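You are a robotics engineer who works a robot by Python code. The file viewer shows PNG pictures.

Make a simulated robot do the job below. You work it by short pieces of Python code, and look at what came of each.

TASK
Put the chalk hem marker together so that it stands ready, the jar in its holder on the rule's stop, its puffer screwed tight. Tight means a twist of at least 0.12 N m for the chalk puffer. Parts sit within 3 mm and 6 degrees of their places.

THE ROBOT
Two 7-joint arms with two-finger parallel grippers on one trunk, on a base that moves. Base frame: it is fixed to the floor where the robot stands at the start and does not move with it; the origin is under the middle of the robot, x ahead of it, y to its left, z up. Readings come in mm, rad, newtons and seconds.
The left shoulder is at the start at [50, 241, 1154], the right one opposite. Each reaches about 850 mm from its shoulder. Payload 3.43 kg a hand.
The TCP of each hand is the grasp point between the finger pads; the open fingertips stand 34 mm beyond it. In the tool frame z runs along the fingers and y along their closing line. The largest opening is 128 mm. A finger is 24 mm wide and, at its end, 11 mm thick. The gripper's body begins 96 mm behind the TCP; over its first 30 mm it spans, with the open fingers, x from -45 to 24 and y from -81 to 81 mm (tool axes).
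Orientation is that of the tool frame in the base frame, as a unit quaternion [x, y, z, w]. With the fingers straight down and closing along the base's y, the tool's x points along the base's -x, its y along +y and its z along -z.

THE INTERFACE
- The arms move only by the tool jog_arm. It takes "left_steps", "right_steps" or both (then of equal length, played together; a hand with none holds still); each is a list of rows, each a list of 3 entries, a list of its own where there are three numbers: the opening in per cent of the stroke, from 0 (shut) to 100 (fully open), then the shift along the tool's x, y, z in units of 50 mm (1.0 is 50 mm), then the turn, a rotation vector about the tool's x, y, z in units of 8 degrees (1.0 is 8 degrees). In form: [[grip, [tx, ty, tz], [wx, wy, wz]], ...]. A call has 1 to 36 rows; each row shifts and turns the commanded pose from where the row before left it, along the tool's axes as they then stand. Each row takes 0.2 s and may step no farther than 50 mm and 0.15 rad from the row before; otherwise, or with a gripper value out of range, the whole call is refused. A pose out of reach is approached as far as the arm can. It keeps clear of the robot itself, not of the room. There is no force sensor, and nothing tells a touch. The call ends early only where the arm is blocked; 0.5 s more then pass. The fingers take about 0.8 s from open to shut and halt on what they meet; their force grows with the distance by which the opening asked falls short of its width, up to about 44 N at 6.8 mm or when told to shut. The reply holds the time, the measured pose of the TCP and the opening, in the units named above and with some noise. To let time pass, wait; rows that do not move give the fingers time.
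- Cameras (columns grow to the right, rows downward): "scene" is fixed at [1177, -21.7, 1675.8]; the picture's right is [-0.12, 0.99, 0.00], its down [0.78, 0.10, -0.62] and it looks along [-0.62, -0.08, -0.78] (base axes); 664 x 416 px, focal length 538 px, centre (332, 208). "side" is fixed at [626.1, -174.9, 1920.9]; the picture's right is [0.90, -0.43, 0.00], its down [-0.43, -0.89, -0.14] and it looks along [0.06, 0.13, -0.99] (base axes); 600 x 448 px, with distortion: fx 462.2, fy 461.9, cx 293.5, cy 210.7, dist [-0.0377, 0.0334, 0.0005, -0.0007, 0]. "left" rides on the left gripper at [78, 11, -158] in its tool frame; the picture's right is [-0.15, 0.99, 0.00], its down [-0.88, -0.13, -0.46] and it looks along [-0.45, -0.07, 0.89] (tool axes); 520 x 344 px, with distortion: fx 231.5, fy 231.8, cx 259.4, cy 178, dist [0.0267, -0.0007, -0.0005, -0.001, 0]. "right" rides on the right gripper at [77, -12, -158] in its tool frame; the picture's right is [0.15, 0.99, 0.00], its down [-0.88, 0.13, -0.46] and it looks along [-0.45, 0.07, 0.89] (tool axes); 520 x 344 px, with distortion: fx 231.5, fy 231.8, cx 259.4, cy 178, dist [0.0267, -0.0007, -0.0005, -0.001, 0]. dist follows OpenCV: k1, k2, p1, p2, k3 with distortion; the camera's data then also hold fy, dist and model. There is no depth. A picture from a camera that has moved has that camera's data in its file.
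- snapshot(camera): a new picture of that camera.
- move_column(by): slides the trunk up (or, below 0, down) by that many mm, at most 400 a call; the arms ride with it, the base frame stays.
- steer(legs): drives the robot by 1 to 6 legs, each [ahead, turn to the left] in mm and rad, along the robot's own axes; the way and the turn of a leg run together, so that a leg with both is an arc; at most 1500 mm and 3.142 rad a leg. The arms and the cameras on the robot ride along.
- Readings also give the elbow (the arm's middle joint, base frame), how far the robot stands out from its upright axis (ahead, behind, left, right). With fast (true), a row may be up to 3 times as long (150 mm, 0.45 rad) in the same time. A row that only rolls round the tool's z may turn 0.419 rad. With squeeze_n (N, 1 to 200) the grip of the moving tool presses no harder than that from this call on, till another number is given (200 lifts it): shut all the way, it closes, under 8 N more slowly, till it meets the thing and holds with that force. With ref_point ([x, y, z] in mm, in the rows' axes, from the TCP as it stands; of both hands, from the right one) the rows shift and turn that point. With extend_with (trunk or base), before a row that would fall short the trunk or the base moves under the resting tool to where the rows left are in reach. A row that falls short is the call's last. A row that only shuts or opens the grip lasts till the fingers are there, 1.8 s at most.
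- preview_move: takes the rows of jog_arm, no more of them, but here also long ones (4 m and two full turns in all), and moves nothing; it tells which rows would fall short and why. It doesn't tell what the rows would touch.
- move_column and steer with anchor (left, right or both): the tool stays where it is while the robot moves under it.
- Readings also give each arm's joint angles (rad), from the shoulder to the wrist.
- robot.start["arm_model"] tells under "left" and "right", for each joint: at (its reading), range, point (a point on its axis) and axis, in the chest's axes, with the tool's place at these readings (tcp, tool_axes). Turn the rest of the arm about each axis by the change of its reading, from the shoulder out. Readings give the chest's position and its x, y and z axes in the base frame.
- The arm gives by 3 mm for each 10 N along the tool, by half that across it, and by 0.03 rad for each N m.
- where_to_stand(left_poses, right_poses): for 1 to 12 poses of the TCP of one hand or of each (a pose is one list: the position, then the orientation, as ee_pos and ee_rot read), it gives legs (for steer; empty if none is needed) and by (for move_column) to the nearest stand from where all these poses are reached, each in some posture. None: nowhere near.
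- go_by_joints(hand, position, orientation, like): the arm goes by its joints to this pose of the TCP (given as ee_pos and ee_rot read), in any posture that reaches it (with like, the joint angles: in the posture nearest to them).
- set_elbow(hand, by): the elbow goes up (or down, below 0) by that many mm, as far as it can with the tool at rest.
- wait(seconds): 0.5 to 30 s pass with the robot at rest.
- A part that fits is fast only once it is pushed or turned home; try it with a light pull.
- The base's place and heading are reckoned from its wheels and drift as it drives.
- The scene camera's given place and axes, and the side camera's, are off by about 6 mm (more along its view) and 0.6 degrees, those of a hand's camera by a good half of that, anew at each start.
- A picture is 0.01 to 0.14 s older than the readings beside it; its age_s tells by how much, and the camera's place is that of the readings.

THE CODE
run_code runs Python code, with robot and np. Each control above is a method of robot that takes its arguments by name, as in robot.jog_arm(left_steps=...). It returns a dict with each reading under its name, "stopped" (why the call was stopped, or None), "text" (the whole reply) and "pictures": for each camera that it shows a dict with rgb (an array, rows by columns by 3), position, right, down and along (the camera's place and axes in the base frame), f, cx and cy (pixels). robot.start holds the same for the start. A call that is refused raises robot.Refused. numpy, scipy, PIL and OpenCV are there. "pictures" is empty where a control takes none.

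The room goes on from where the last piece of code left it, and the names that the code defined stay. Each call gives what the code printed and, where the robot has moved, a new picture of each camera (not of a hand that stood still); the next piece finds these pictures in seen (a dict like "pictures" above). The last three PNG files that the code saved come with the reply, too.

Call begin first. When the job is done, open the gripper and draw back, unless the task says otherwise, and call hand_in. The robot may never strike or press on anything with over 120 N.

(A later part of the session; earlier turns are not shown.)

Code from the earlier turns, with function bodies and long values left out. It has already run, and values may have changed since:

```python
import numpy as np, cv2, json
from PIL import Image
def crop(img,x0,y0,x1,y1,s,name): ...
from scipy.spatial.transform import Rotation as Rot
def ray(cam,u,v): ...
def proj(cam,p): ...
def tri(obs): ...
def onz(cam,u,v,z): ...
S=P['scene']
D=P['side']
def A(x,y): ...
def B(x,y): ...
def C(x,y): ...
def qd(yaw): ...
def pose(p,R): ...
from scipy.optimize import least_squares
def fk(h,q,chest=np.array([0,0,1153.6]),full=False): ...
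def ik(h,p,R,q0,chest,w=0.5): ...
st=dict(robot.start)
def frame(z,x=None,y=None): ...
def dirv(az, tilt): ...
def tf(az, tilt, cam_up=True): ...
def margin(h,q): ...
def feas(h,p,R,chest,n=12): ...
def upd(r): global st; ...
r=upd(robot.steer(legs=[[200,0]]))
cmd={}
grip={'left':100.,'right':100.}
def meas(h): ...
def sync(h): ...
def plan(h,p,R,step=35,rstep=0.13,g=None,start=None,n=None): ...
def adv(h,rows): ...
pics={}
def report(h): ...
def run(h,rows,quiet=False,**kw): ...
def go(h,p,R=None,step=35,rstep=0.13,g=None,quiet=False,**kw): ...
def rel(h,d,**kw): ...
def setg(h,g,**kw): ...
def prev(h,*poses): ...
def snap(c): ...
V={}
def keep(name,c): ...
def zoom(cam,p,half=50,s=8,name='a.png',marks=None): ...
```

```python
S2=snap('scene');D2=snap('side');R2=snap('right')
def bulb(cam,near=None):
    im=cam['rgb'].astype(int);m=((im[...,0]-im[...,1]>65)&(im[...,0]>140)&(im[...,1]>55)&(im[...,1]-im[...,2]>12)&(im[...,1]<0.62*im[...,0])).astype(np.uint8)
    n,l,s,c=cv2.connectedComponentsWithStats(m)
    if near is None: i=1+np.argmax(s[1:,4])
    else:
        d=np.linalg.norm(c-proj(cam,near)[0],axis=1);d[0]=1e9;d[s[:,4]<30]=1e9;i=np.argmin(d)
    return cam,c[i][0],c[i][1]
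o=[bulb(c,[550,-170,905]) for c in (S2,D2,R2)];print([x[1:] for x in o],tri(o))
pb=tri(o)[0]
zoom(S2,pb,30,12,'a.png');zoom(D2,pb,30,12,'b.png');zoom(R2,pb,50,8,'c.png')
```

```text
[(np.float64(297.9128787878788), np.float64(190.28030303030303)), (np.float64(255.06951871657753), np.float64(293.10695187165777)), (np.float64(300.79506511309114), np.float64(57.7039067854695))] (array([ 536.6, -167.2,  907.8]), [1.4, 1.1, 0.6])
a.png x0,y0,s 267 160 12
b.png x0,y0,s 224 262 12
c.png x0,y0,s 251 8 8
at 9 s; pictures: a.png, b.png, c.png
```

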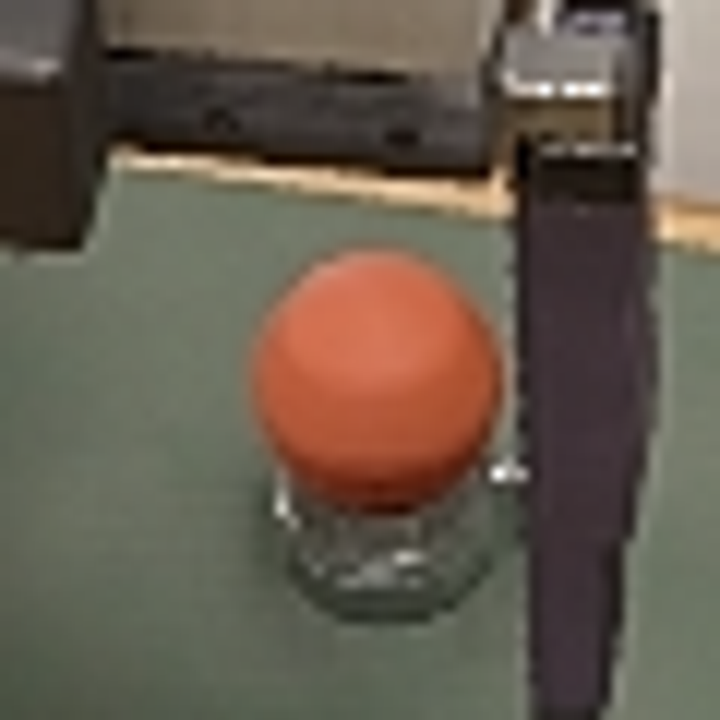

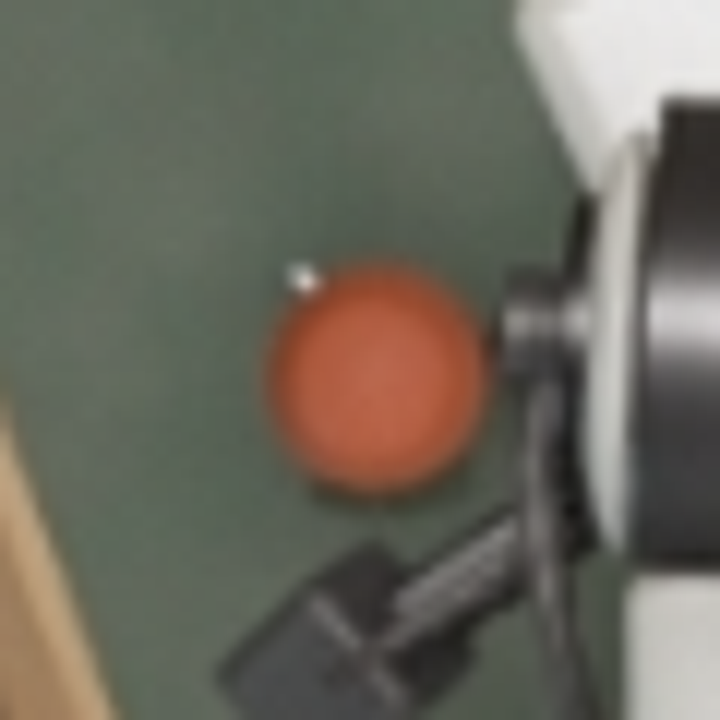

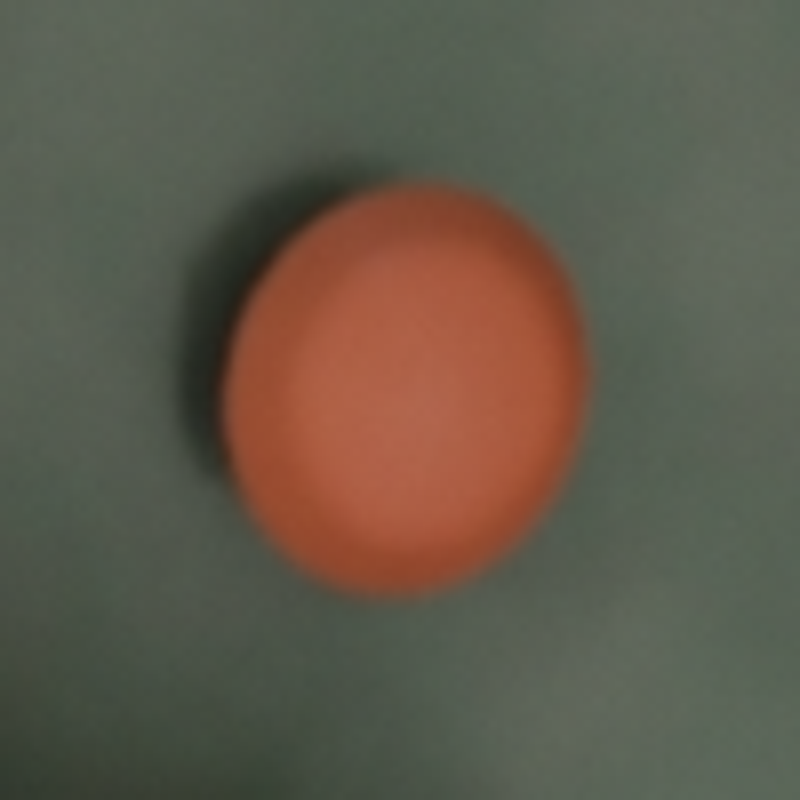

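```python
go('left',[800,175,925],tf(0,18,False))
keep('hol2','left')
go('left',[740,230,1000],tf(0,10,False))
keep('hol3','left')
rel('right',[0,0,30],quiet=True)
go('right',[650,-10,990],qd(0),quiet=True)
go('right',[650,-10,925],qd(0))
keep('soc1','right')
go('right',[700,-5,925],qd(0))
keep('soc2','right')
Z1=zoom(V['soc1'],[642,-10,895],40,10,'a.png');Z2=zoom(V['soc2'],[642,-10,895],40,10,'b.png');Z3=zoom(V['hol2'],[798,180,880],60,8,'c.png')
```

```text
left p [800.5 174.6 926.4] err [ 0.5 -0.4  1.4] rerr deg [-0.38  0.05  0.17] w 128.3 q [ 1.42  0.5  -1.35  1.3   1.19 -1.45  0.78] chest z 1157.3
left p [738.2 227.4 998.6] err [-1.8 -2.6 -1.4] rerr deg [-0.11 -0.21 -0.01] w 128.3 q [ 1.52  0.67 -1.25  1.47  1.37 -1.72  0.76] chest z 1157.3
right p [648.4 -10.  924.8] err [-1.6  0.  -0.2] rerr deg [-0.11  0.   -0.23] w 128.0 q [ 1.65  0.2  -1.66  1.43 -1.48  1.51 -1.92] chest z 1153.9
right p [697.9  -3.1 923.2] err [-2.1  1.9 -1.8] rerr deg [-0.11  0.23 -0.11] w 128.0 q [ 1.63  0.1  -1.65  1.15 -1.48  1.53 -2.09] chest z 1153.9
a.png x0,y0,s 221 111 10
b.png x0,y0,s 222 51 10
c.png x0,y0,s 202 76 8
at 15 s; pictures: scene, right, left, side, a.png, b.png, c.png
```

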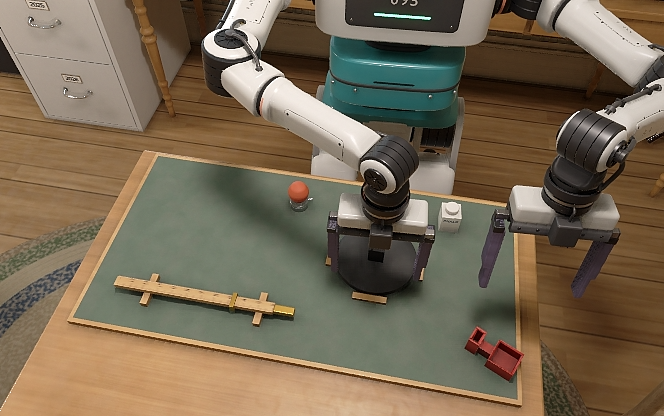

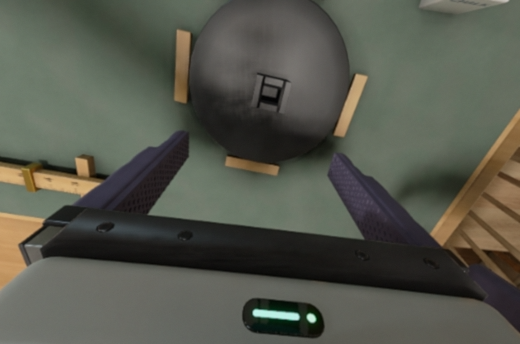

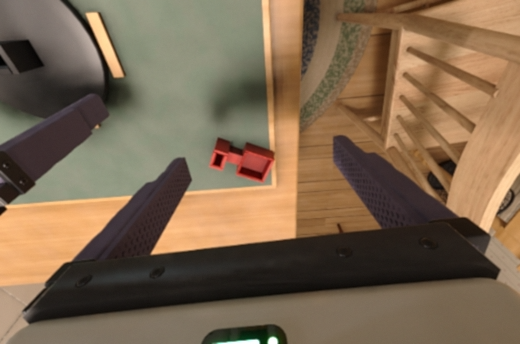

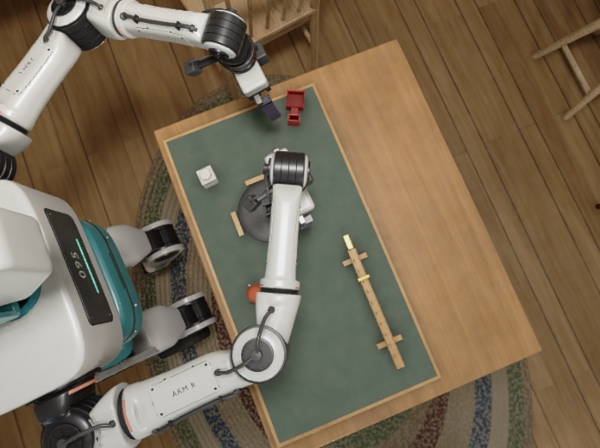

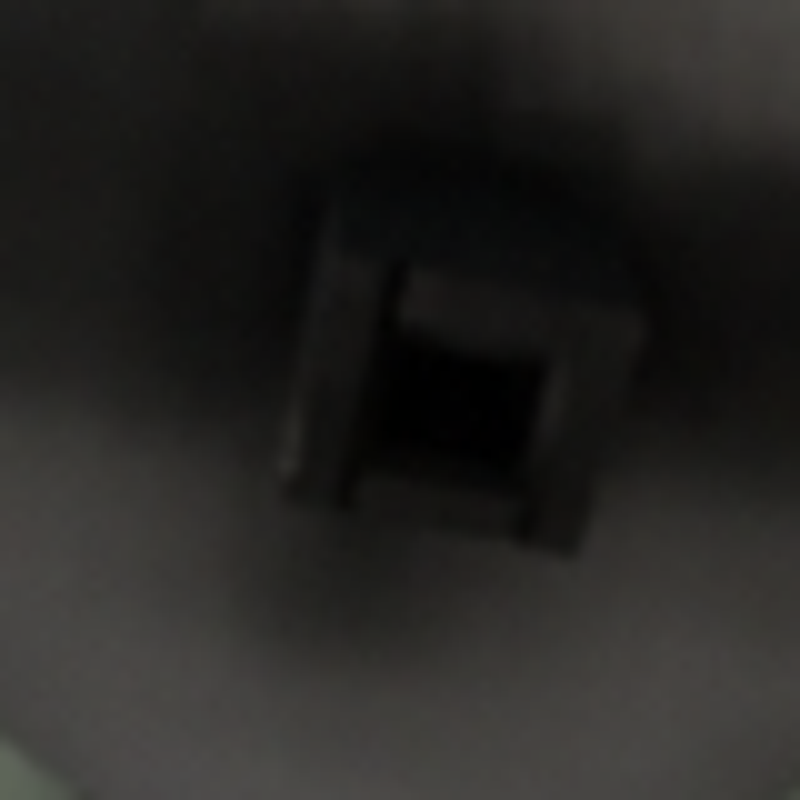

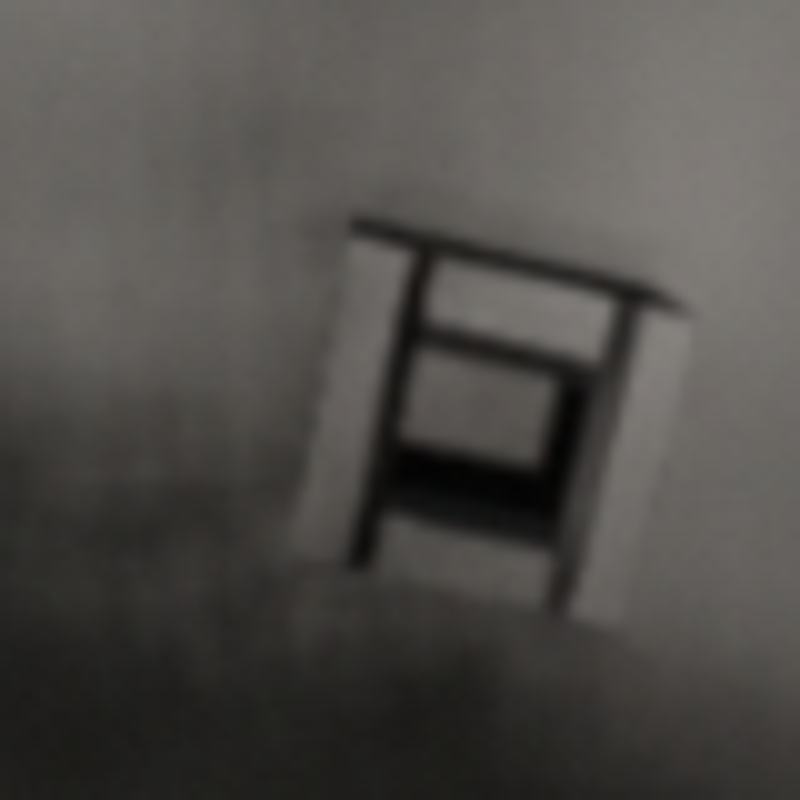

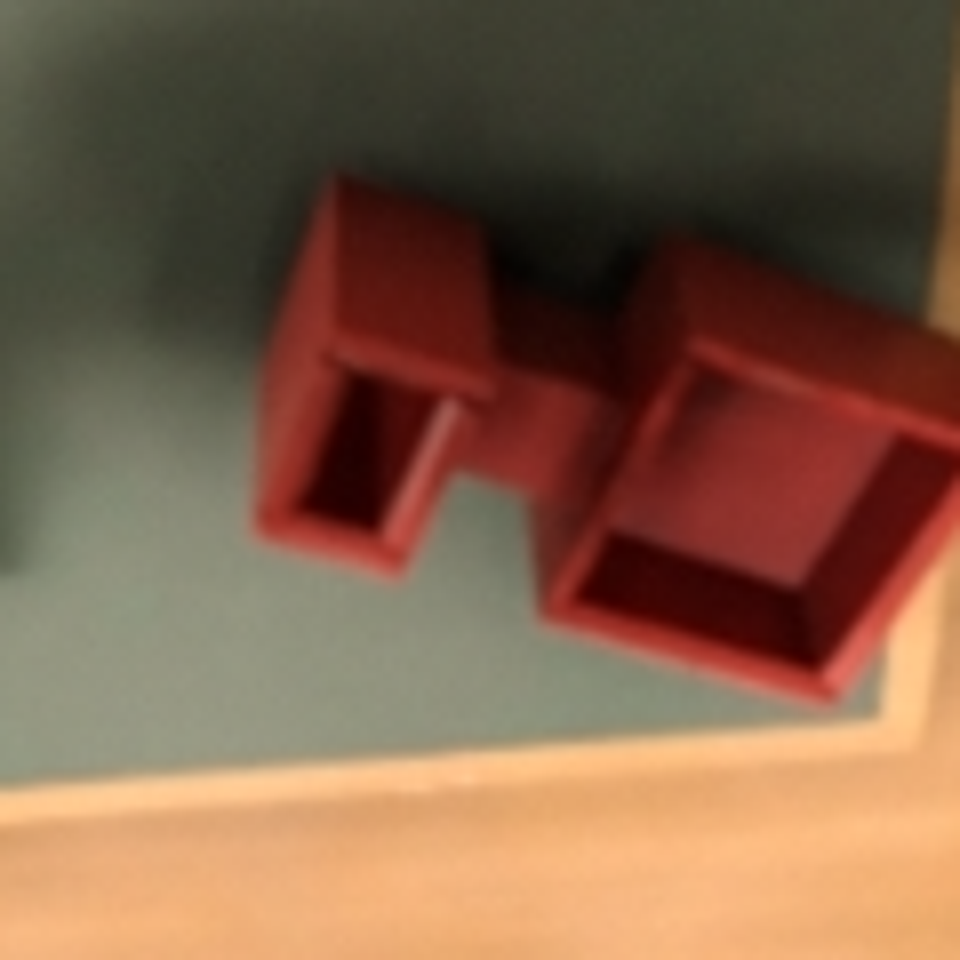

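```python
L=[]
for i in range(10):
    c=snap('right');p,R=meas('right')
    pf,Rf=fk('right',st['right_joint angles'],np.array(st['chest position']))
    L.append(np.r_[p,np.degrees((R*qd(0).inv()).as_rotvec()),c['position'],pf,st['chest position'],st['robot x, y, heading']])
L=np.array(L);np.set_printoptions(suppress=True,linewidth=200,precision=2);print(L);print(L.mean(0));print(L.std(0))
print(cmd['right'][0],st['clock'])
print('corner',tri([Z1(645,320),Z2(693,315)]),tri([Z1(577,556),Z2(625,628)]),tri([Z1(280,497),Z2(289,556)]),tri([Z1(330,240),Z2(351,238)]))
```

```text
[[ 697.9    -3.1   923.2    -0.11    0.23   -0.11  621.9   -15.9  1080.8   698.52   -3.39  922.66  172.8    -0.7  1153.9   171.     -2.9    -0.  ]
 [ 697.9    -3.1   923.2    -0.11    0.23   -0.11  621.9   -15.9  1080.8   698.52   -3.39  922.66  172.8    -0.7  1153.9   171.     -2.9    -0.  ]
 [ 697.9    -3.1   923.2    -0.11    0.23   -0.11  621.9   -15.9  1080.8   698.52   -3.39  922.66  172.8    -0.7  1153.9   171.     -2.9    -0.  ]
 [ 697.9    -3.1   923.2    -0.11    0.23   -0.11  621.9   -15.9  1080.8   698.52   -3.39  922.66  172.8    -0.7  1153.9   171.     -2.9    -0.  ]
 [ 697.9    -3.1   923.2    -0.11    0.23   -0.11  621.9   -15.9  1080.8   698.52   -3.39  922.66  172.8    -0.7  1153.9   171.     -2.9    -0.  ]
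 [ 697.9    -3.1   923.2    -0.11    0.23   -0.11  621.9   -15.9  1080.8   698.52   -3.39  922.66  172.8    -0.7  1153.9   171.     -2.9    -0.  ]
 [ 697.9    -3.1   923.2    -0.11    0.23   -0.11  621.9   -15.9  1080.8   698.52   -3.39  922.66  172.8    -0.7  1153.9   171.     -2.9    -0.  ]
 [ 697.9    -3.1   923.2    -0.11    0.23   -0.11  621.9   -15.9  1080.8   698.52   -3.39  922.66  172.8    -0.7  1153.9   171.     -2.9    -0.  ]
 [ 697.9    -3.1   923.2    -0.11    0.23   -0.11  621.9   -15.9  1080.8   698.52   -3.39  922.66  172.8    -0.7  1153.9   171.     -2.9    -0.  ]
 [ 697.9    -3.1   923.2    -0.11    0.23   -0.11  621.9   -15.9  1080.8   698.52   -3.39  922.66  172.8    -0.7  1153.9   171.     -2.9    -0.  ]]
[ 697.9    -3.1   923.2    -0.11    0.23   -0.11  621.9   -15.9  1080.8   698.52   -3.39  922.66  172.8    -0.7  1153.9   171.     -2.9    -0.  ]
[0. 0. 0. 0. 0. 0. 0. 0. 0. 0. 0. 0. 0. 0. 0. 0. 0. 0.]
[700.  -5. 925.] 14.9
corner (array([633.2,  10.1, 888.2]), [0.3, 0.3]) (array([657.6,   9.4, 884.9]), [0.8, 0.8]) (array([656. , -18.8, 884. ]), [0.7, 0.7]) (array([632. , -17.2, 881.6]), [0.9, 0.9])
at 15 s; pictures: none, as the robot has not moved
```

```python
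L=[]
for i in range(10):
    upd(robot.wait(seconds=0.5));c=snap('right');p,R=meas('right')
    pf,Rf=fk('right',st['right_joint angles'],np.array(st['chest position']))
    L.append(np.r_[p,np.degrees((R*qd(0).inv()).as_rotvec()),c['position'],pf,st['chest position'],st['robot x, y, heading']])
L=np.array(L);print(L);print(L.mean(0));print(L.std(0))
print(st['clock']); print(robot.snapshot(camera='right').keys())
```

```text
[[ 699.7    -6.1   923.8    -0.11    0.     -0.11  621.9   -17.9  1082.    700.15   -5.03  922.69  172.9    -0.7  1153.9   171.     -2.9    -0.  ]
 [ 699.6    -6.    923.8    -0.11    0.     -0.11  621.8   -17.8  1082.    699.61   -4.72  922.63  172.9    -0.7  1153.9   171.     -2.9    -0.  ]
 [ 699.6    -6.1   923.8    -0.11    0.     -0.11  621.8   -17.9  1081.9   699.61   -4.72  922.63  172.9    -0.7  1153.9   171.     -2.9    -0.  ]
 [ 699.6    -6.1   923.8    -0.11    0.     -0.11  621.8   -17.9  1081.9   699.61   -4.72  922.63  172.9    -0.7  1153.9   171.     -2.9    -0.  ]
 [ 699.6    -6.    923.8    -0.11    0.     -0.11  621.8   -17.8  1081.9   699.61   -4.72  922.63  172.9    -0.7  1153.9   171.     -2.9    -0.  ]
 [ 699.6    -6.    923.8    -0.11    0.     -0.11  621.8   -17.8  1081.9   699.61   -4.72  922.63  172.9    -0.7  1153.9   171.     -2.9    -0.  ]
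 [ 699.6    -6.    923.8    -0.11    0.     -0.11  621.8   -17.8  1081.9   699.61   -4.72  922.63  172.9    -0.7  1153.9   171.     -2.9    -0.  ]
 [ 699.6    -6.    923.8    -0.11    0.     -0.11  621.8   -17.8  1081.9   699.61   -4.72  922.63  172.9    -0.7  1153.9   171.     -2.9    -0.  ]
 [ 699.6    -6.    923.8    -0.11    0.     -0.11  621.8   -17.8  1082.    699.61   -4.72  922.63  172.9    -0.7  1153.9   171.     -2.9    -0.  ]
 [ 699.6    -6.    923.8    -0.11    0.     -0.11  621.8   -17.8  1082.    699.61   -4.72  922.63  172.9    -0.7  1153.9   171.     -2.9    -0.  ]]
[ 699.61   -6.03  923.8    -0.11    0.     -0.11  621.81  -17.83 1081.94  699.66   -4.75  922.64  172.9    -0.7  1153.9   171.     -2.9    -0.  ]
[0.03 0.05 0.   0.   0.   0.   0.03 0.05 0.05 0.16 0.09 0.02 0.   0.   0.   0.   0.   0.  ]
20.0
dict_keys(['stopped', 'text', 'taken', 'pictures'])
at 20 s; pictures: scene, side
```

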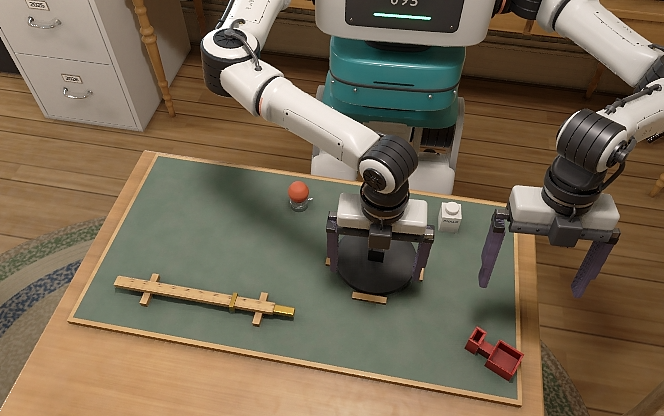

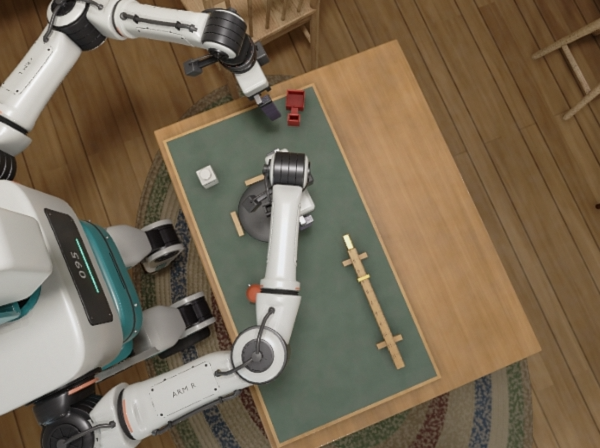

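```python
def settle(t=0.5): upd(robot.wait(seconds=t))
def view(name,c,t=0.5):
    if t: settle(t)
    cam=dict(snap(c))
    cam['name']=c
    if c in('left','right'): cam['tcp']=meas(c)
    cam['poses']={h:meas(h) for h in('left','right')}
    V[name]=cam;return cam
view('cr0','right')
go('left',[700,300,1060],tf(0,10,False),quiet=True)
cal=[([680,-10,975],tf(0,0,False)),([610,-10,975],tf(0,25,False)),([650,-40,975],tf(30,30,False)),([660,-60,980],tf(-45,0,False)),([620,-70,980],tf(-90,0,False)),([642,-20,975],tf(86,30,True)),([642,20,965],tf(86,55,True))]
for p,R in cal: 
    o=feas('right',p,R,st['chest position'],1);print(o)
prev('right',*cal)
```

```text
[(np.float64(0.42), 0, [1.7, 0.16, -1.61, 1.27, -1.44, 1.59, -2.03], [529.0, -270.0, 1203.0])]
[(np.float64(0.46), 0, [1.73, 0.29, -1.63, 1.97, -1.87, 1.55, -1.44], [522.0, -310.0, 1209.0])]
[(np.float64(0.48), 0, [1.66, 0.58, -1.61, 2.03, -1.94, 1.24, -2.14], [492.0, -394.0, 1186.0])]
[(np.float64(0.44), 0, [1.75, 0.34, -1.65, 1.49, -1.4, 1.56, -1.21], [518.0, -325.0, 1214.0])]
[(np.float64(0.51), 0, [1.82, 0.41, -1.72, 1.69, -1.35, 1.5, -0.33], [506.0, -348.0, 1233.0])]
[(np.float64(0.77), 0, [1.63, 0.61, -1.59, 1.74, -1.32, 1.09, -0.42], [489.0, -401.0, 1177.0])]
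[(np.float64(0.74), 0, [1.39, 0.7, -1.54, 1.78, -1.15, 0.68, -0.72], [468.0, -426.0, 1120.0])]
every row is in reach
at 21 s; pictures: scene, left, side
```

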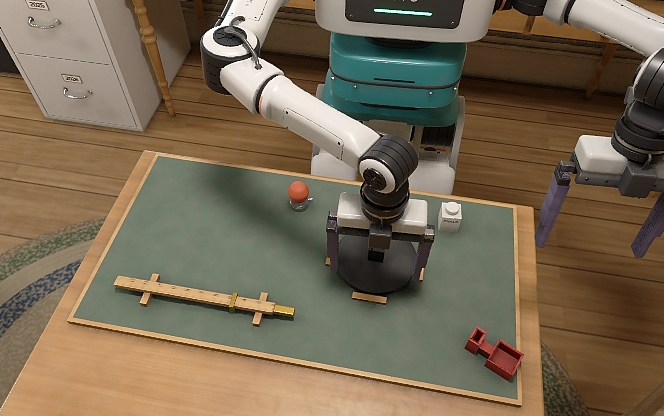

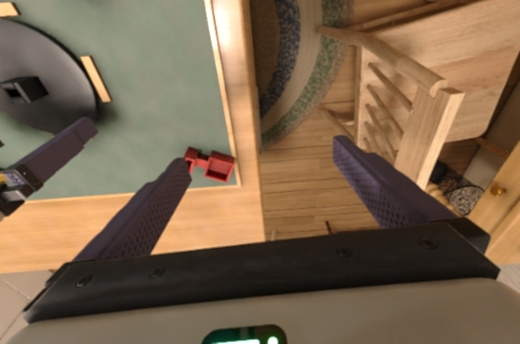

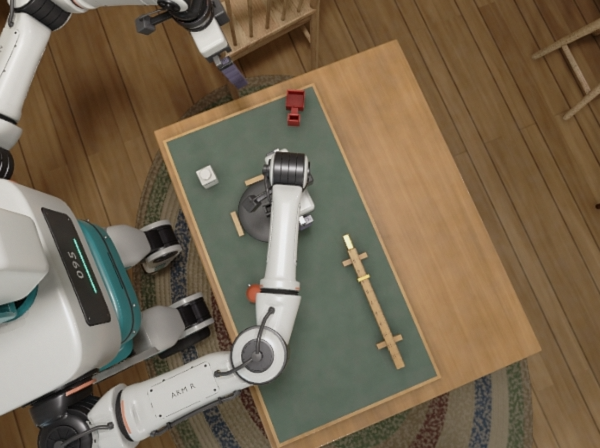

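```python
for i,(p,R) in enumerate(cal):
    go('right',p,R,quiet=True);view('cr%d'%(i+1),'right');report('right')
def sheet(names,name='a.png',cols=3,s=1):
    ims=[V[n]['rgb'] if isinstance(n,str) else n for n in names]
    while len(ims)%cols: ims.append(np.zeros_like(ims[0]))
    im=np.vstack([np.hstack(ims[i:i+cols]) for i in range(0,len(ims),cols)])
    Image.fromarray(im).resize((im.shape[1]*s,im.shape[0]*s),Image.BICUBIC).save(name)
sheet(['cr%d'%i for i in range(8)])
```

```text
right p [681.  -11.2 974.3] err [ 1.  -1.2 -0.7] rerr deg [-0.11  0.   -0.11] w 128.0 q [ 1.72  0.15 -1.6   1.26 -1.43  1.61 -2.03] chest z 1152.0
right p [609.6  -8.9 974.5] err [-0.4  1.1 -0.5] rerr deg [ 0.05 -0.18 -0.22] w 128.0 q [ 1.82  0.28 -1.69  1.97 -1.81  1.48 -1.43] chest z 1152.0
right p [648.7 -40.4 974.5] err [-1.3 -0.4 -0.5] rerr deg [-0.11 -0.03 -0.03] w 128.0 q [ 1.78  0.56 -1.72  2.03 -1.88  1.16 -2.11] chest z 1155.9
right p [661.5 -60.8 979.6] err [ 1.5 -0.8 -0.4] rerr deg [ 0.02 -0.26 -0.03] w 128.0 q [ 1.78  0.33 -1.66  1.48 -1.38  1.56 -1.22] chest z 1153.2
right p [620.  -71.5 980.6] err [ 0.  -1.5  0.6] rerr deg [ 0.16 -0.32  0.32] w 128.0 q [ 1.82  0.41 -1.69  1.68 -1.35  1.53 -0.33] chest z 1153.2
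right p [642.4 -20.6 976. ] err [ 0.4 -0.6  1. ] rerr deg [ 0.17 -0.27 -0.01] w 128.0 q [ 1.61  0.61 -1.55  1.74 -1.33  1.12 -0.41] chest z 1157.3
right p [642.4  21.3 966.4] err [0.4 1.3 1.4] rerr deg [ 0.12 -0.2   0.15] w 128.0 q [ 1.31  0.69 -1.41  1.78 -1.24  0.76 -0.67] chest z 1157.3
at 36 s; pictures: scene, right, side, a.png
```

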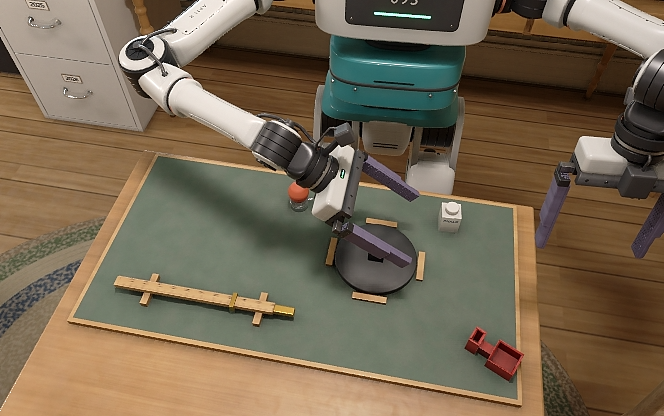

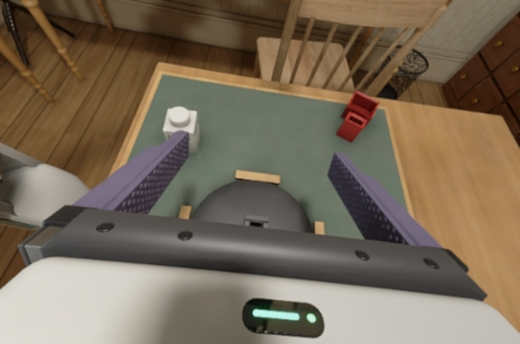

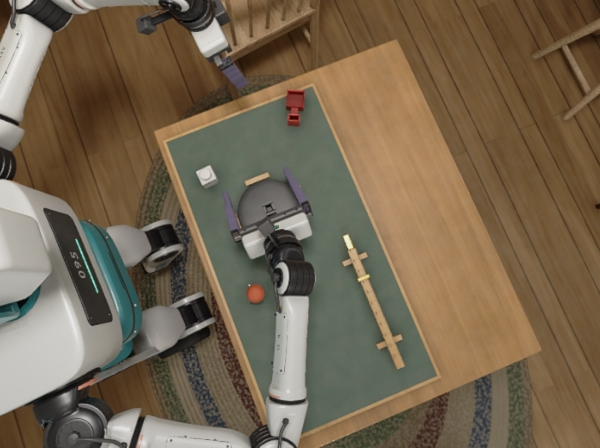

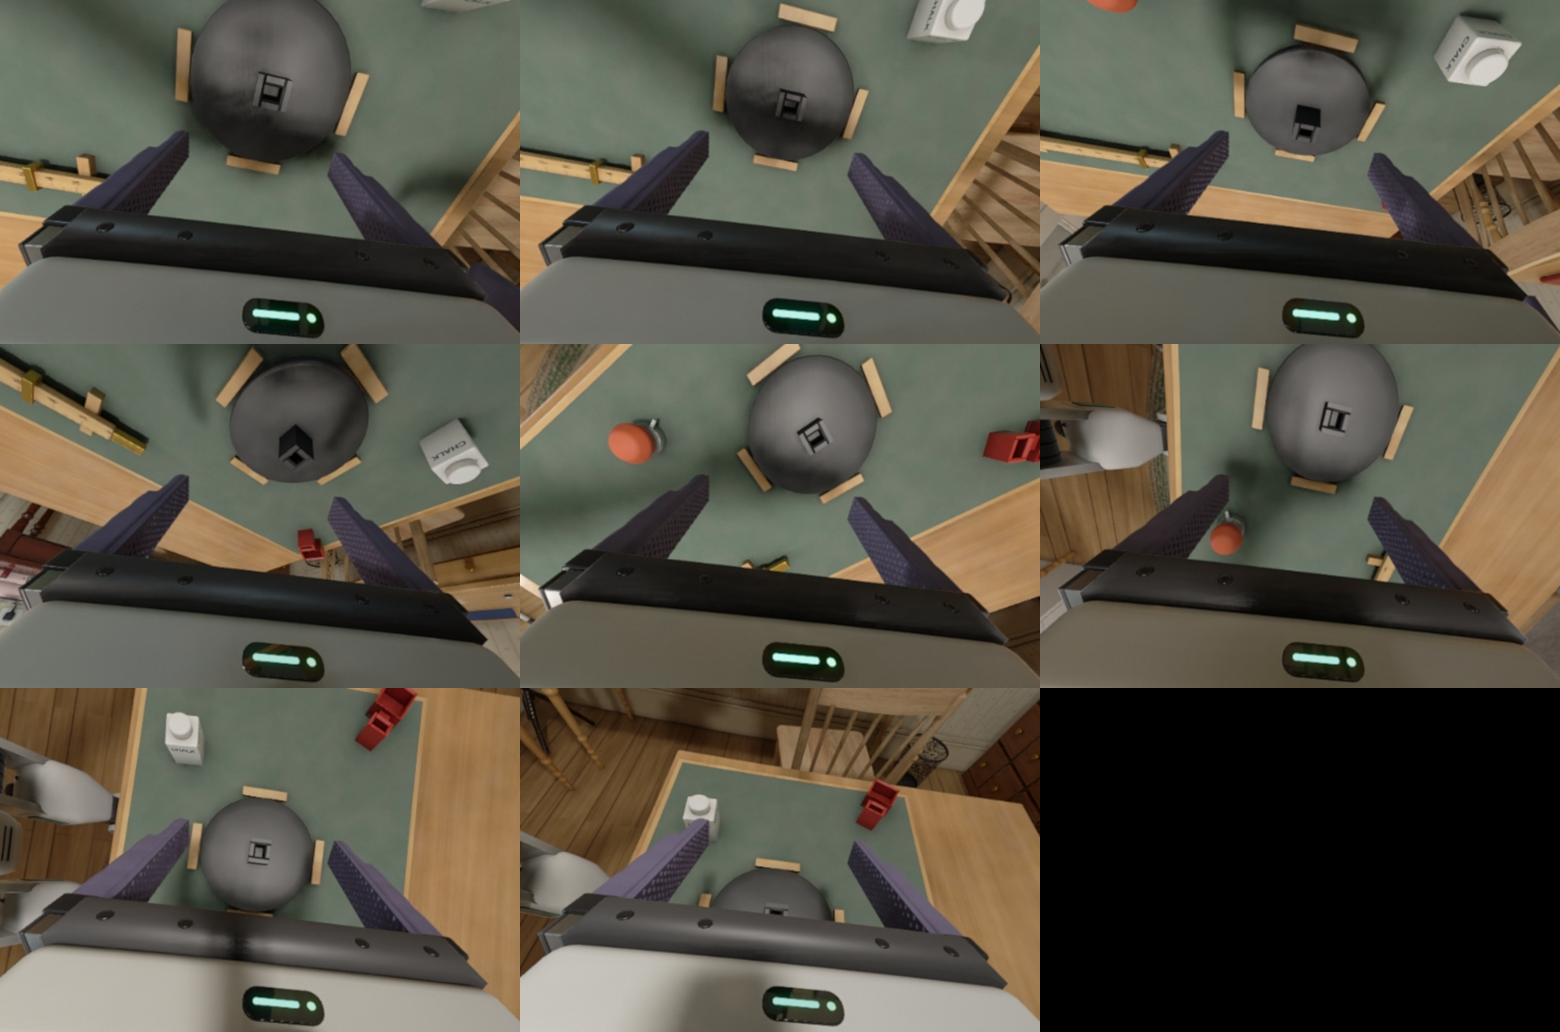

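```python
go('right',[700,-150,1020],tf(86,45,True),quiet=True)
go('right',[765,-240,960],tf(86,30,True),quiet=True);view('rule1','right');report('right')
go('right',[760,-340,960],tf(86,30,True),quiet=True);view('rule2','right');report('right')
calL=[([690,10,980],tf(0,0,False)),([620,10,975],tf(0,25,False)),([650,30,975],tf(-45,30,False)),([642,20,975],tf(-90,30,False)),([660,50,985],tf(45,0,False)),([640,60,985],tf(90,0,False)),([642,0,975],tf(-94,30,True))]
for p,R in calL: 
    o=feas('left',p,R,st['chest position'],1);print(o)
prev('left',*calL)
sheet(['rule1','rule2'],cols=2,s=2)
```

```text
right p [ 765.4 -240.4  960.8] err [ 0.4 -0.4  0.8] rerr deg [-0.14 -0.15  0.18] w 128.0 q [ 1.5   0.72 -1.4   1.06 -1.2   1.45 -1.19] chest z 1157.7
right p [ 759.3 -338.8  962.2] err [-0.7  1.2  2.2] rerr deg [ 0.1  -0.08  0.2 ] w 128.0 q [ 1.5   0.8  -1.37  0.87 -1.19  1.58 -1.43] chest z 1157.7
[(np.float64(0.27), 0, [1.59, 0.13, -1.4, 1.21, 1.52, -1.74, 1.08], [533.0, 261.0, 1166.0])]
[(np.float64(0.21), 0, [1.46, 0.27, -1.36, 1.94, 1.09, -1.79, 1.56], [526.0, 304.0, 1128.0])]
[(np.float64(0.53), 0, [1.36, 0.58, -1.26, 1.99, 1.2, -1.38, 0.57], [488.0, 394.0, 1107.0])]
[(np.float64(0.58), 0, [1.28, 0.53, -1.12, 1.7, 1.59, -1.43, -0.47], [491.0, 381.0, 1087.0])]
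[(np.float64(0.19), 0, [1.53, 0.29, -1.31, 1.46, 1.5, -1.81, 1.95], [526.0, 310.0, 1150.0])]
[(np.float64(0.21), 0, [1.64, 0.36, -1.46, 1.58, 1.63, -1.71, 2.79], [519.0, 332.0, 1179.0])]
[(np.float64(0.39), 0, [1.32, 0.47, -1.17, 1.64, 1.63, -1.42, 2.61], [501.0, 365.0, 1095.0])]
every row is in reach
at 41 s; pictures: scene, right, side
```

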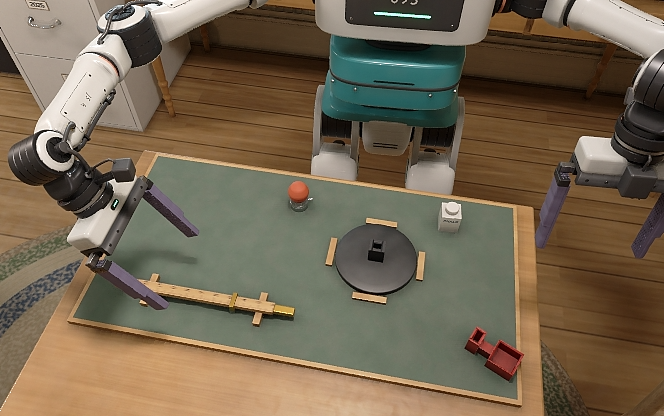

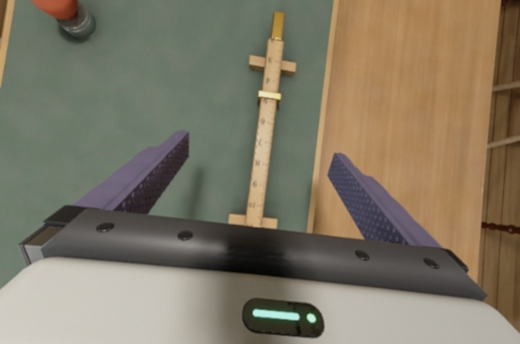

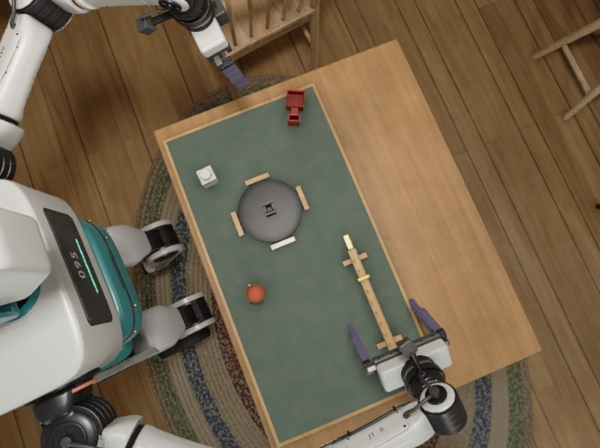

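```python
go('left',[690,100,1020],tf(0,0,False),quiet=True)
for i,(p,R) in enumerate(calL):
    go('left',p,R,quiet=True);view('cl%d'%i,'left');report('left')
sheet(['cl%d'%i for i in range(7)]+['rule1','rule2'])
```

```text
left p [690.2  10.6 978.7] err [ 0.2  0.6 -1.3] rerr deg [-0.11 -0.    0.11] w 128.3 q [ 1.6   0.14 -1.42  1.21  1.54 -1.72  1.08] chest z 1159.3
left p [621.2   8.3 975.5] err [ 1.2 -1.7  0.5] rerr deg [-0.05 -0.07  0.22] w 128.3 q [ 1.61  0.29 -1.51  1.94  1.2  -1.65  1.63] chest z 1159.3
left p [651.9  28.1 975.5] err [ 1.9 -1.9  0.5] rerr deg [-0.07 -0.06  0.2 ] w 128.3 q [ 1.56  0.61 -1.49  1.98  1.29 -1.21  0.64] chest z 1157.5
left p [643.3  20.  975.8] err [1.3 0.  0.8] rerr deg [-0.43  0.01  0.33] w 128.3 q [ 1.51  0.59 -1.4   1.7   1.78 -1.24 -0.48] chest z 1150.7
left p [659.   48.9 986.4] err [-1.  -1.1  1.4] rerr deg [-0.45  0.19  0.18] w 128.3 q [ 1.74  0.31 -1.6   1.46  1.74 -1.61  1.94] chest z 1154.4
left p [639.1  60.  985.3] err [-0.9  0.   0.3] rerr deg [-0.16  0.16  0.08] w 128.3 q [ 1.8   0.36 -1.64  1.56  1.79 -1.58  2.77] chest z 1148.3
left p [641.8  -1.9 975.7] err [-0.2 -1.9  0.7] rerr deg [-0.09  0.19  0.01] w 128.3 q [ 1.58  0.52 -1.48  1.64  1.86 -1.21  2.58] chest z 1148.7
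at 59 s; pictures: scene, left, side, a.png
```

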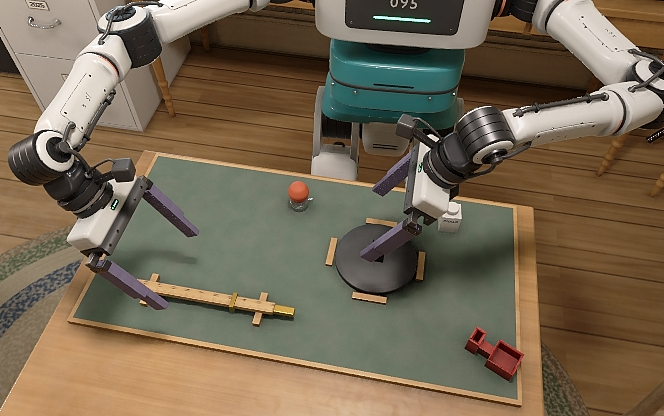

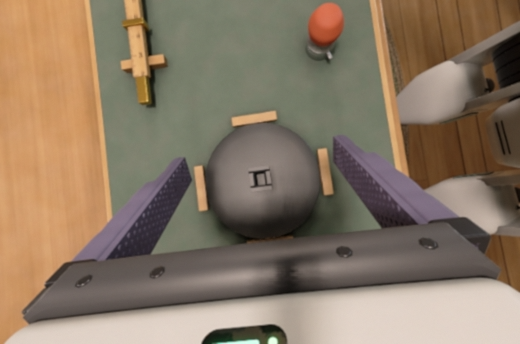

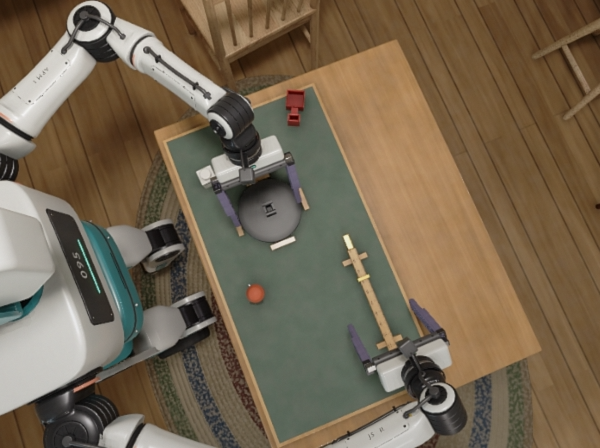

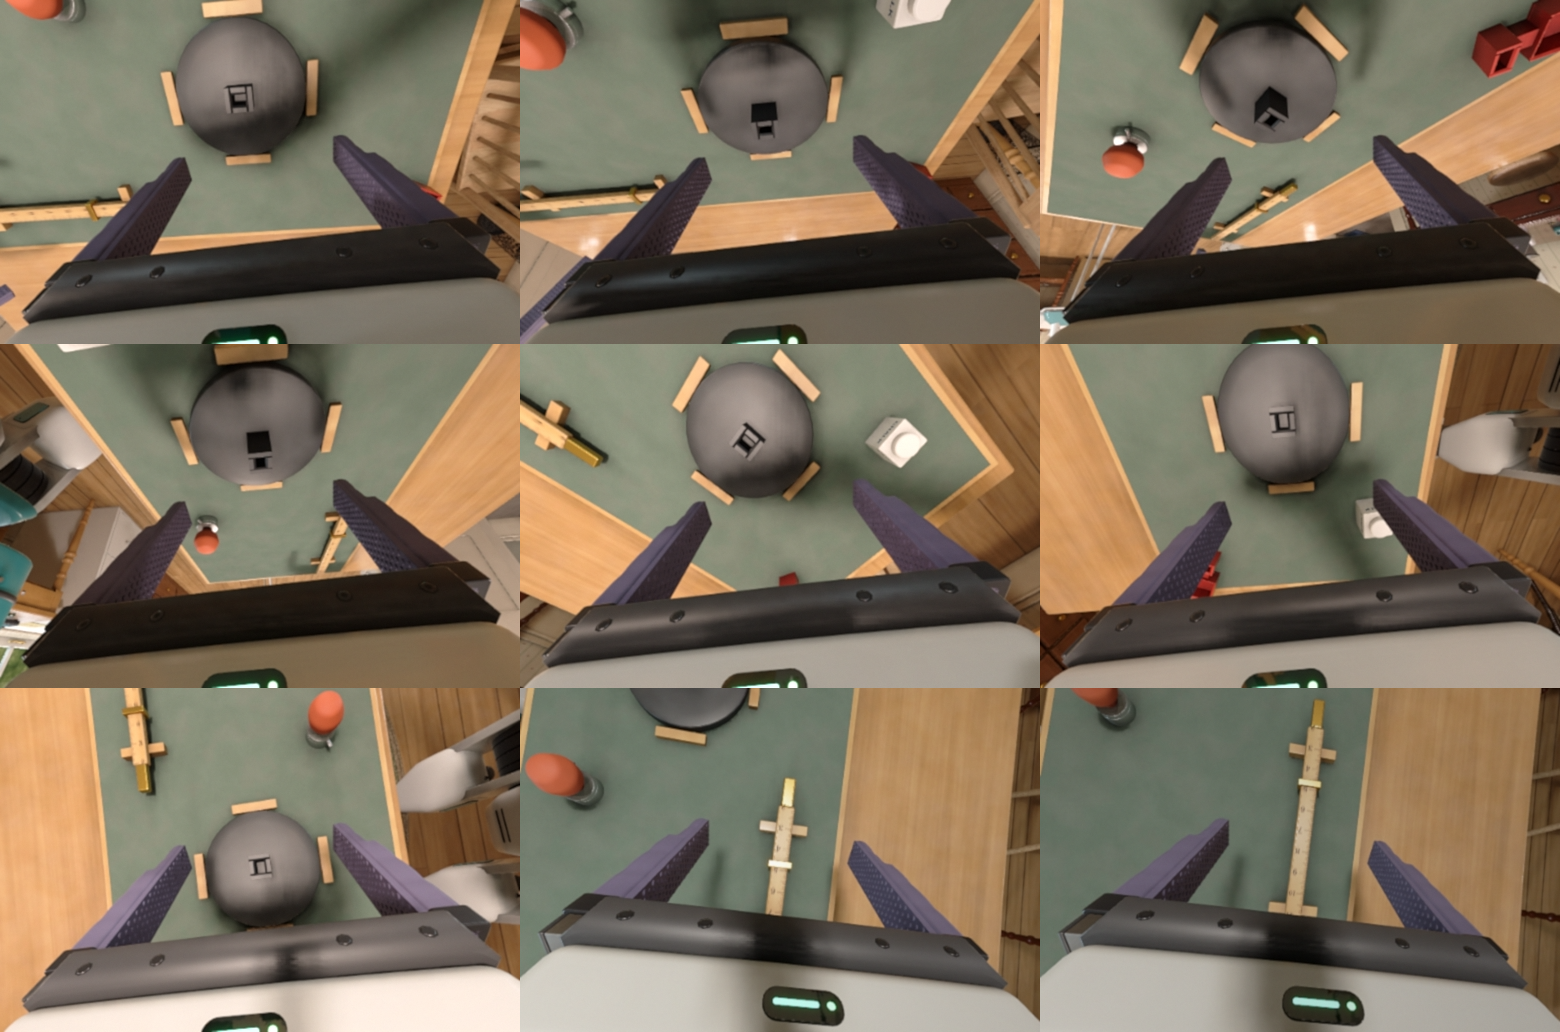

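```python
from scipy.ndimage import map_coordinates, gaussian_filter
CORR={c:np.zeros(6) for c in('left','right','scene','side')}
def cc(cam,corr=None):
    d=CORR[cam['name']] if corr is None else corr
    M=np.stack([cam['right'],cam['down'],cam['along']],1).astype(float)
    U,_,Wt=np.linalg.svd(M);M=U@Wt
    o=dict(cam);o['position']=np.array(cam['position'])+M@d[:3];M=M@Rot.from_rotvec(np.radians(d[3:6])).as_matrix()
    o['right'],o['down'],o['along']=M.T;return o
S['name']='scene';D['name']='side';V['S0']=S;V['D0']=D
cl0=np.array([[648.6,69.9,860],[723.4,-15.9,860],[562.1,-6.1,860],[637.9,-90.8,860]])
names=['cr%d'%i for i in range(8)]+['cl%d'%i for i in range(7)]+['rule1']
obs=[]
for n in names:
    cam=V[n];im=cam['rgb'].astype(float)
    m=((im[...,0]-im[...,1]>14)&(im[...,1]-im[...,2]>14)&(im[...,0]>70)).astype(np.uint8)
    k,l,s,c=cv2.connectedComponentsWithStats(m)
    for j,u in enumerate(proj(cam,cl0)):
        d=np.linalg.norm(c-u,axis=1);d[0]=1e9;d[s[:,4]<120]=1e9;i=np.argmin(d)
        if d[i]<25 and s[i,1]>0 and s[i,4]<2500: obs.append((n,j,c[i],s[i,4]))
print(len(obs))
def res(x):
    cs={'right':x[12:18],'left':x[18:24]};P_=x[:12].reshape(4,3)
    return np.r_[np.concatenate([proj(cc(V[n],cs[V[n]['name']]),P_[j])[0]-u for n,j,u,a in obs]),x[12:24]*np.tile([.15,.15,.15,1.5,1.5,1.5],2)]
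s=least_squares(res,np.r_[cl0.ravel(),np.zeros(12)],loss='soft_l1')
print(s.x[:12].reshape(4,3),s.x[12:18],s.x[18:24]);r_=s.fun[:-12].reshape(-1,2);print(np.sqrt((r_**2).mean()))
for o,e in zip(obs,r_): 
    if np.abs(e).max()>1.2: print(o,e)
cl1=s.x[:12].reshape(4,3).copy();CORR['right']=s.x[12:18].copy();CORR['left']=s.x[18:24].copy()
```

```text
50
[[651.31  77.14 846.34]
 [729.92 -10.03 845.28]
 [565.93   0.5  845.27]
 [641.08 -86.85 846.01]] [-2.29  5.85  0.43  0.34  0.34 -0.14] [ 1.17  2.    3.58  0.57 -0.06 -0.26]
1.9434463109987286
('cr2', 2, array([285.39,  38.36]), np.int32(923)) [ 1.32 -0.33]
('cr3', 1, array([248.2 , 126.28]), np.int32(296)) [1.43 0.15]
('cr4', 0, array([356.05,  43.44]), np.int32(747)) [ 0.01 -1.38]
('cr5', 2, array([220.15,  53.5 ]), np.int32(660)) [1.57 1.11]
('cr7', 1, array([318.57, 227.85]), np.int32(127)) [ 1.61 17.92]
('cl0', 0, array([311.64,  85.73]), np.int32(644)) [-0.32  1.47]
('cl1', 1, array([250.61, 155.28]), np.int32(293)) [ 0.1  -1.31]
('cl1', 2, array([233.73,  28.18]), np.int32(1120)) [-0.09 -2.68]
('cl2', 1, array([281.85, 126.55]), np.int32(371)) [-1.25  0.51]
at 59 s; pictures: none, as the robot has not moved
```

```python
def norm_xy(cam,uv):
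    uv=np.array(uv,float).reshape(-1,1,2);f=cam['f'];fy=cam.get('fy',f)
    K=np.array([[f,0,cam['cx']],[0,fy,cam['cy']],[0,0,1]])
    xy=cv2.undistortPoints(uv,K,np.array(cam.get('dist',np.zeros(5)),float)).reshape(-1,2)
    return np.c_[xy,np.ones(len(xy))]
def edgepts(cam,img,a,b,inside,rng=2.5,trim=2.0,thr=4,sign=1):
    # img higher on the side of point 'inside' (sign=1), lower (-1) or either (0)
    a,b=np.array(a,float),np.array(b,float);ua,ub,ui=proj(cam,[a,b,inside]);L=np.linalg.norm(ub-ua)
    if L<2*trim+1: return np.zeros((0,2))
    t=np.linspace(trim/L,1-trim/L,max(2,int((L-2*trim)/1.5)));u=proj(cam,a+t[:,None]*(b-a))
    n=np.array([-(ub-ua)[1],(ub-ua)[0]])/L
    if n@(ui-ua)<0:n=-n
    s=np.arange(-rng-.5,rng+.51,.1);q=u[:,None]+s[None,:,None]*n
    H,W=img.shape;ok=(q[...,0].min(1)>1)&(q[...,0].max(1)<W-2)&(q[...,1].min(1)>1)&(q[...,1].max(1)<H-2)
    v=map_coordinates(img,[q[...,1],q[...,0]],order=3,mode='nearest');g=v[:,10:]-v[:,:-10];g=np.abs(g) if sign==0 else g*sign
    i=g.argmax(1);ok&=(g.max(1)>thr)&(i>0)&(i<g.shape[1]-1)
    return (u+s[5:-5][i][:,None]*n)[ok]
def edgeres(cam,xy,a,b):
    M=np.stack([cam['right'],cam['down'],cam['along']]);n=np.cross(M@(a-cam['position']),M@(b-cam['position']))
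    return cam['f']*(xy@n)/np.linalg.norm(n[:2])
def rect(c,yaw,L,W):
    e=np.array([np.cos(np.radians(yaw)),np.sin(np.radians(yaw)),0]);f=np.array([-e[1],e[0],0])
    return np.array([c+e*L/2*i+f*W/2*j for i,j in((1,1),(-1,1),(-1,-1),(1,-1))])
def cleats(x):
    cx,cy,z,yaw,r,L,W=x[:7];out=[]
    for a in(90,0,180,270):
        t=np.radians(a+yaw);out.append(rect(np.array([cx+r*np.cos(t),cy+r*np.sin(t),z]),a+yaw+90,L,W))
    return out
def draw(cam,polys,p,half=60,s=6,closed=True,gamma=1.):
    u,v=proj(cam,p)[0];H,W=cam['rgb'].shape[:2]
    x0=int(max(0,min(W-2*half,u-half)));y0=int(max(0,min(H-2*half,v-half)))
    im=np.array(Image.fromarray(cam['rgb'][y0:y0+2*half,x0:x0+2*half]).resize((2*half*s,2*half*s),Image.BICUBIC))
    if gamma!=1: im=(255*(im/255.)**gamma).astype(np.uint8)
    for P_ in polys:
        q=((proj(cam,P_)-[x0,y0]+.5)*s-.5)*16
        cv2.polylines(im,[q.round().astype(np.int32)],closed,(0,255,255),1,cv2.LINE_AA,4)
    return im
x=np.r_[647,-5,849,-3.6,82,52,10,CORR['right'],CORR['left']]
ob=[(n,j) for n,j,u,a in obs if not(n=='cr7' and j!=0)]
red={n:V[n]['rgb'][...,0].astype(float) for n in names}
for it,rg in enumerate((4,3,2,1.5)):
    E=[];C_=cleats(x);cs={'right':x[7:13],'left':x[13:19]}
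    for n,j in ob:
        cam=cc(V[n],cs[V[n]['name']])
        for k in range(4):
            u=edgepts(cam,red[n],C_[j][k],C_[j][(k+1)%4],C_[j].mean(0),rg,thr=12)
            if len(u): E.append((n,j,k,norm_xy(cam,u)))
    def res(x):
        C_=cleats(x);cs={'right':x[7:13],'left':x[13:19]};cams={n:cc(V[n],cs[V[n]['name']]) for n in names}
        return np.r_[np.concatenate([edgeres(cams[n],xy,C_[j][k],C_[j][(k+1)%4])*min(1,2/np.sqrt(len(xy))) for n,j,k,xy in E]),x[7:19]*np.tile([.2,.2,.2,2,2,2],2)]
    s=least_squares(res,x,loss='soft_l1',f_scale=.3);x=s.x;print(x,np.sqrt((s.fun**2).mean()))
CORR['right']=x[7:13].copy();CORR['left']=x[13:19].copy();xc=x.copy()
sheet([draw(cc(V[n]),cleats(x),[647,-5,850],110,2) for n in names[:7]+names[8:13]],cols=4)
```

```text
[647.21  -4.87 847.59  -3.58  82.17  59.43  11.81  -3.32   4.09  -0.69   0.09   0.52   0.06  -0.05  -0.34   1.06   0.16   0.17  -0.24] 0.21410059715711147
[647.2   -4.91 847.49  -3.57  82.23  59.66  11.84  -2.91   3.96  -0.93   0.06   0.45  -0.02  -0.82  -0.1    0.91   0.2    0.31  -0.22] 0.21881462514968913
[647.2   -4.91 847.48  -3.57  82.23  59.67  11.84  -2.88   3.97  -0.93   0.07   0.44  -0.03  -0.85  -0.1    0.92   0.2    0.32  -0.22] 0.21789564093550717
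[647.2   -4.91 847.48  -3.57  82.23  59.68  11.84  -2.88   3.99  -0.93   0.07   0.44  -0.02  -0.86  -0.18   0.88   0.18   0.32  -0.22] 0.21503259295892338
at 59 s; pictures: a.png
```

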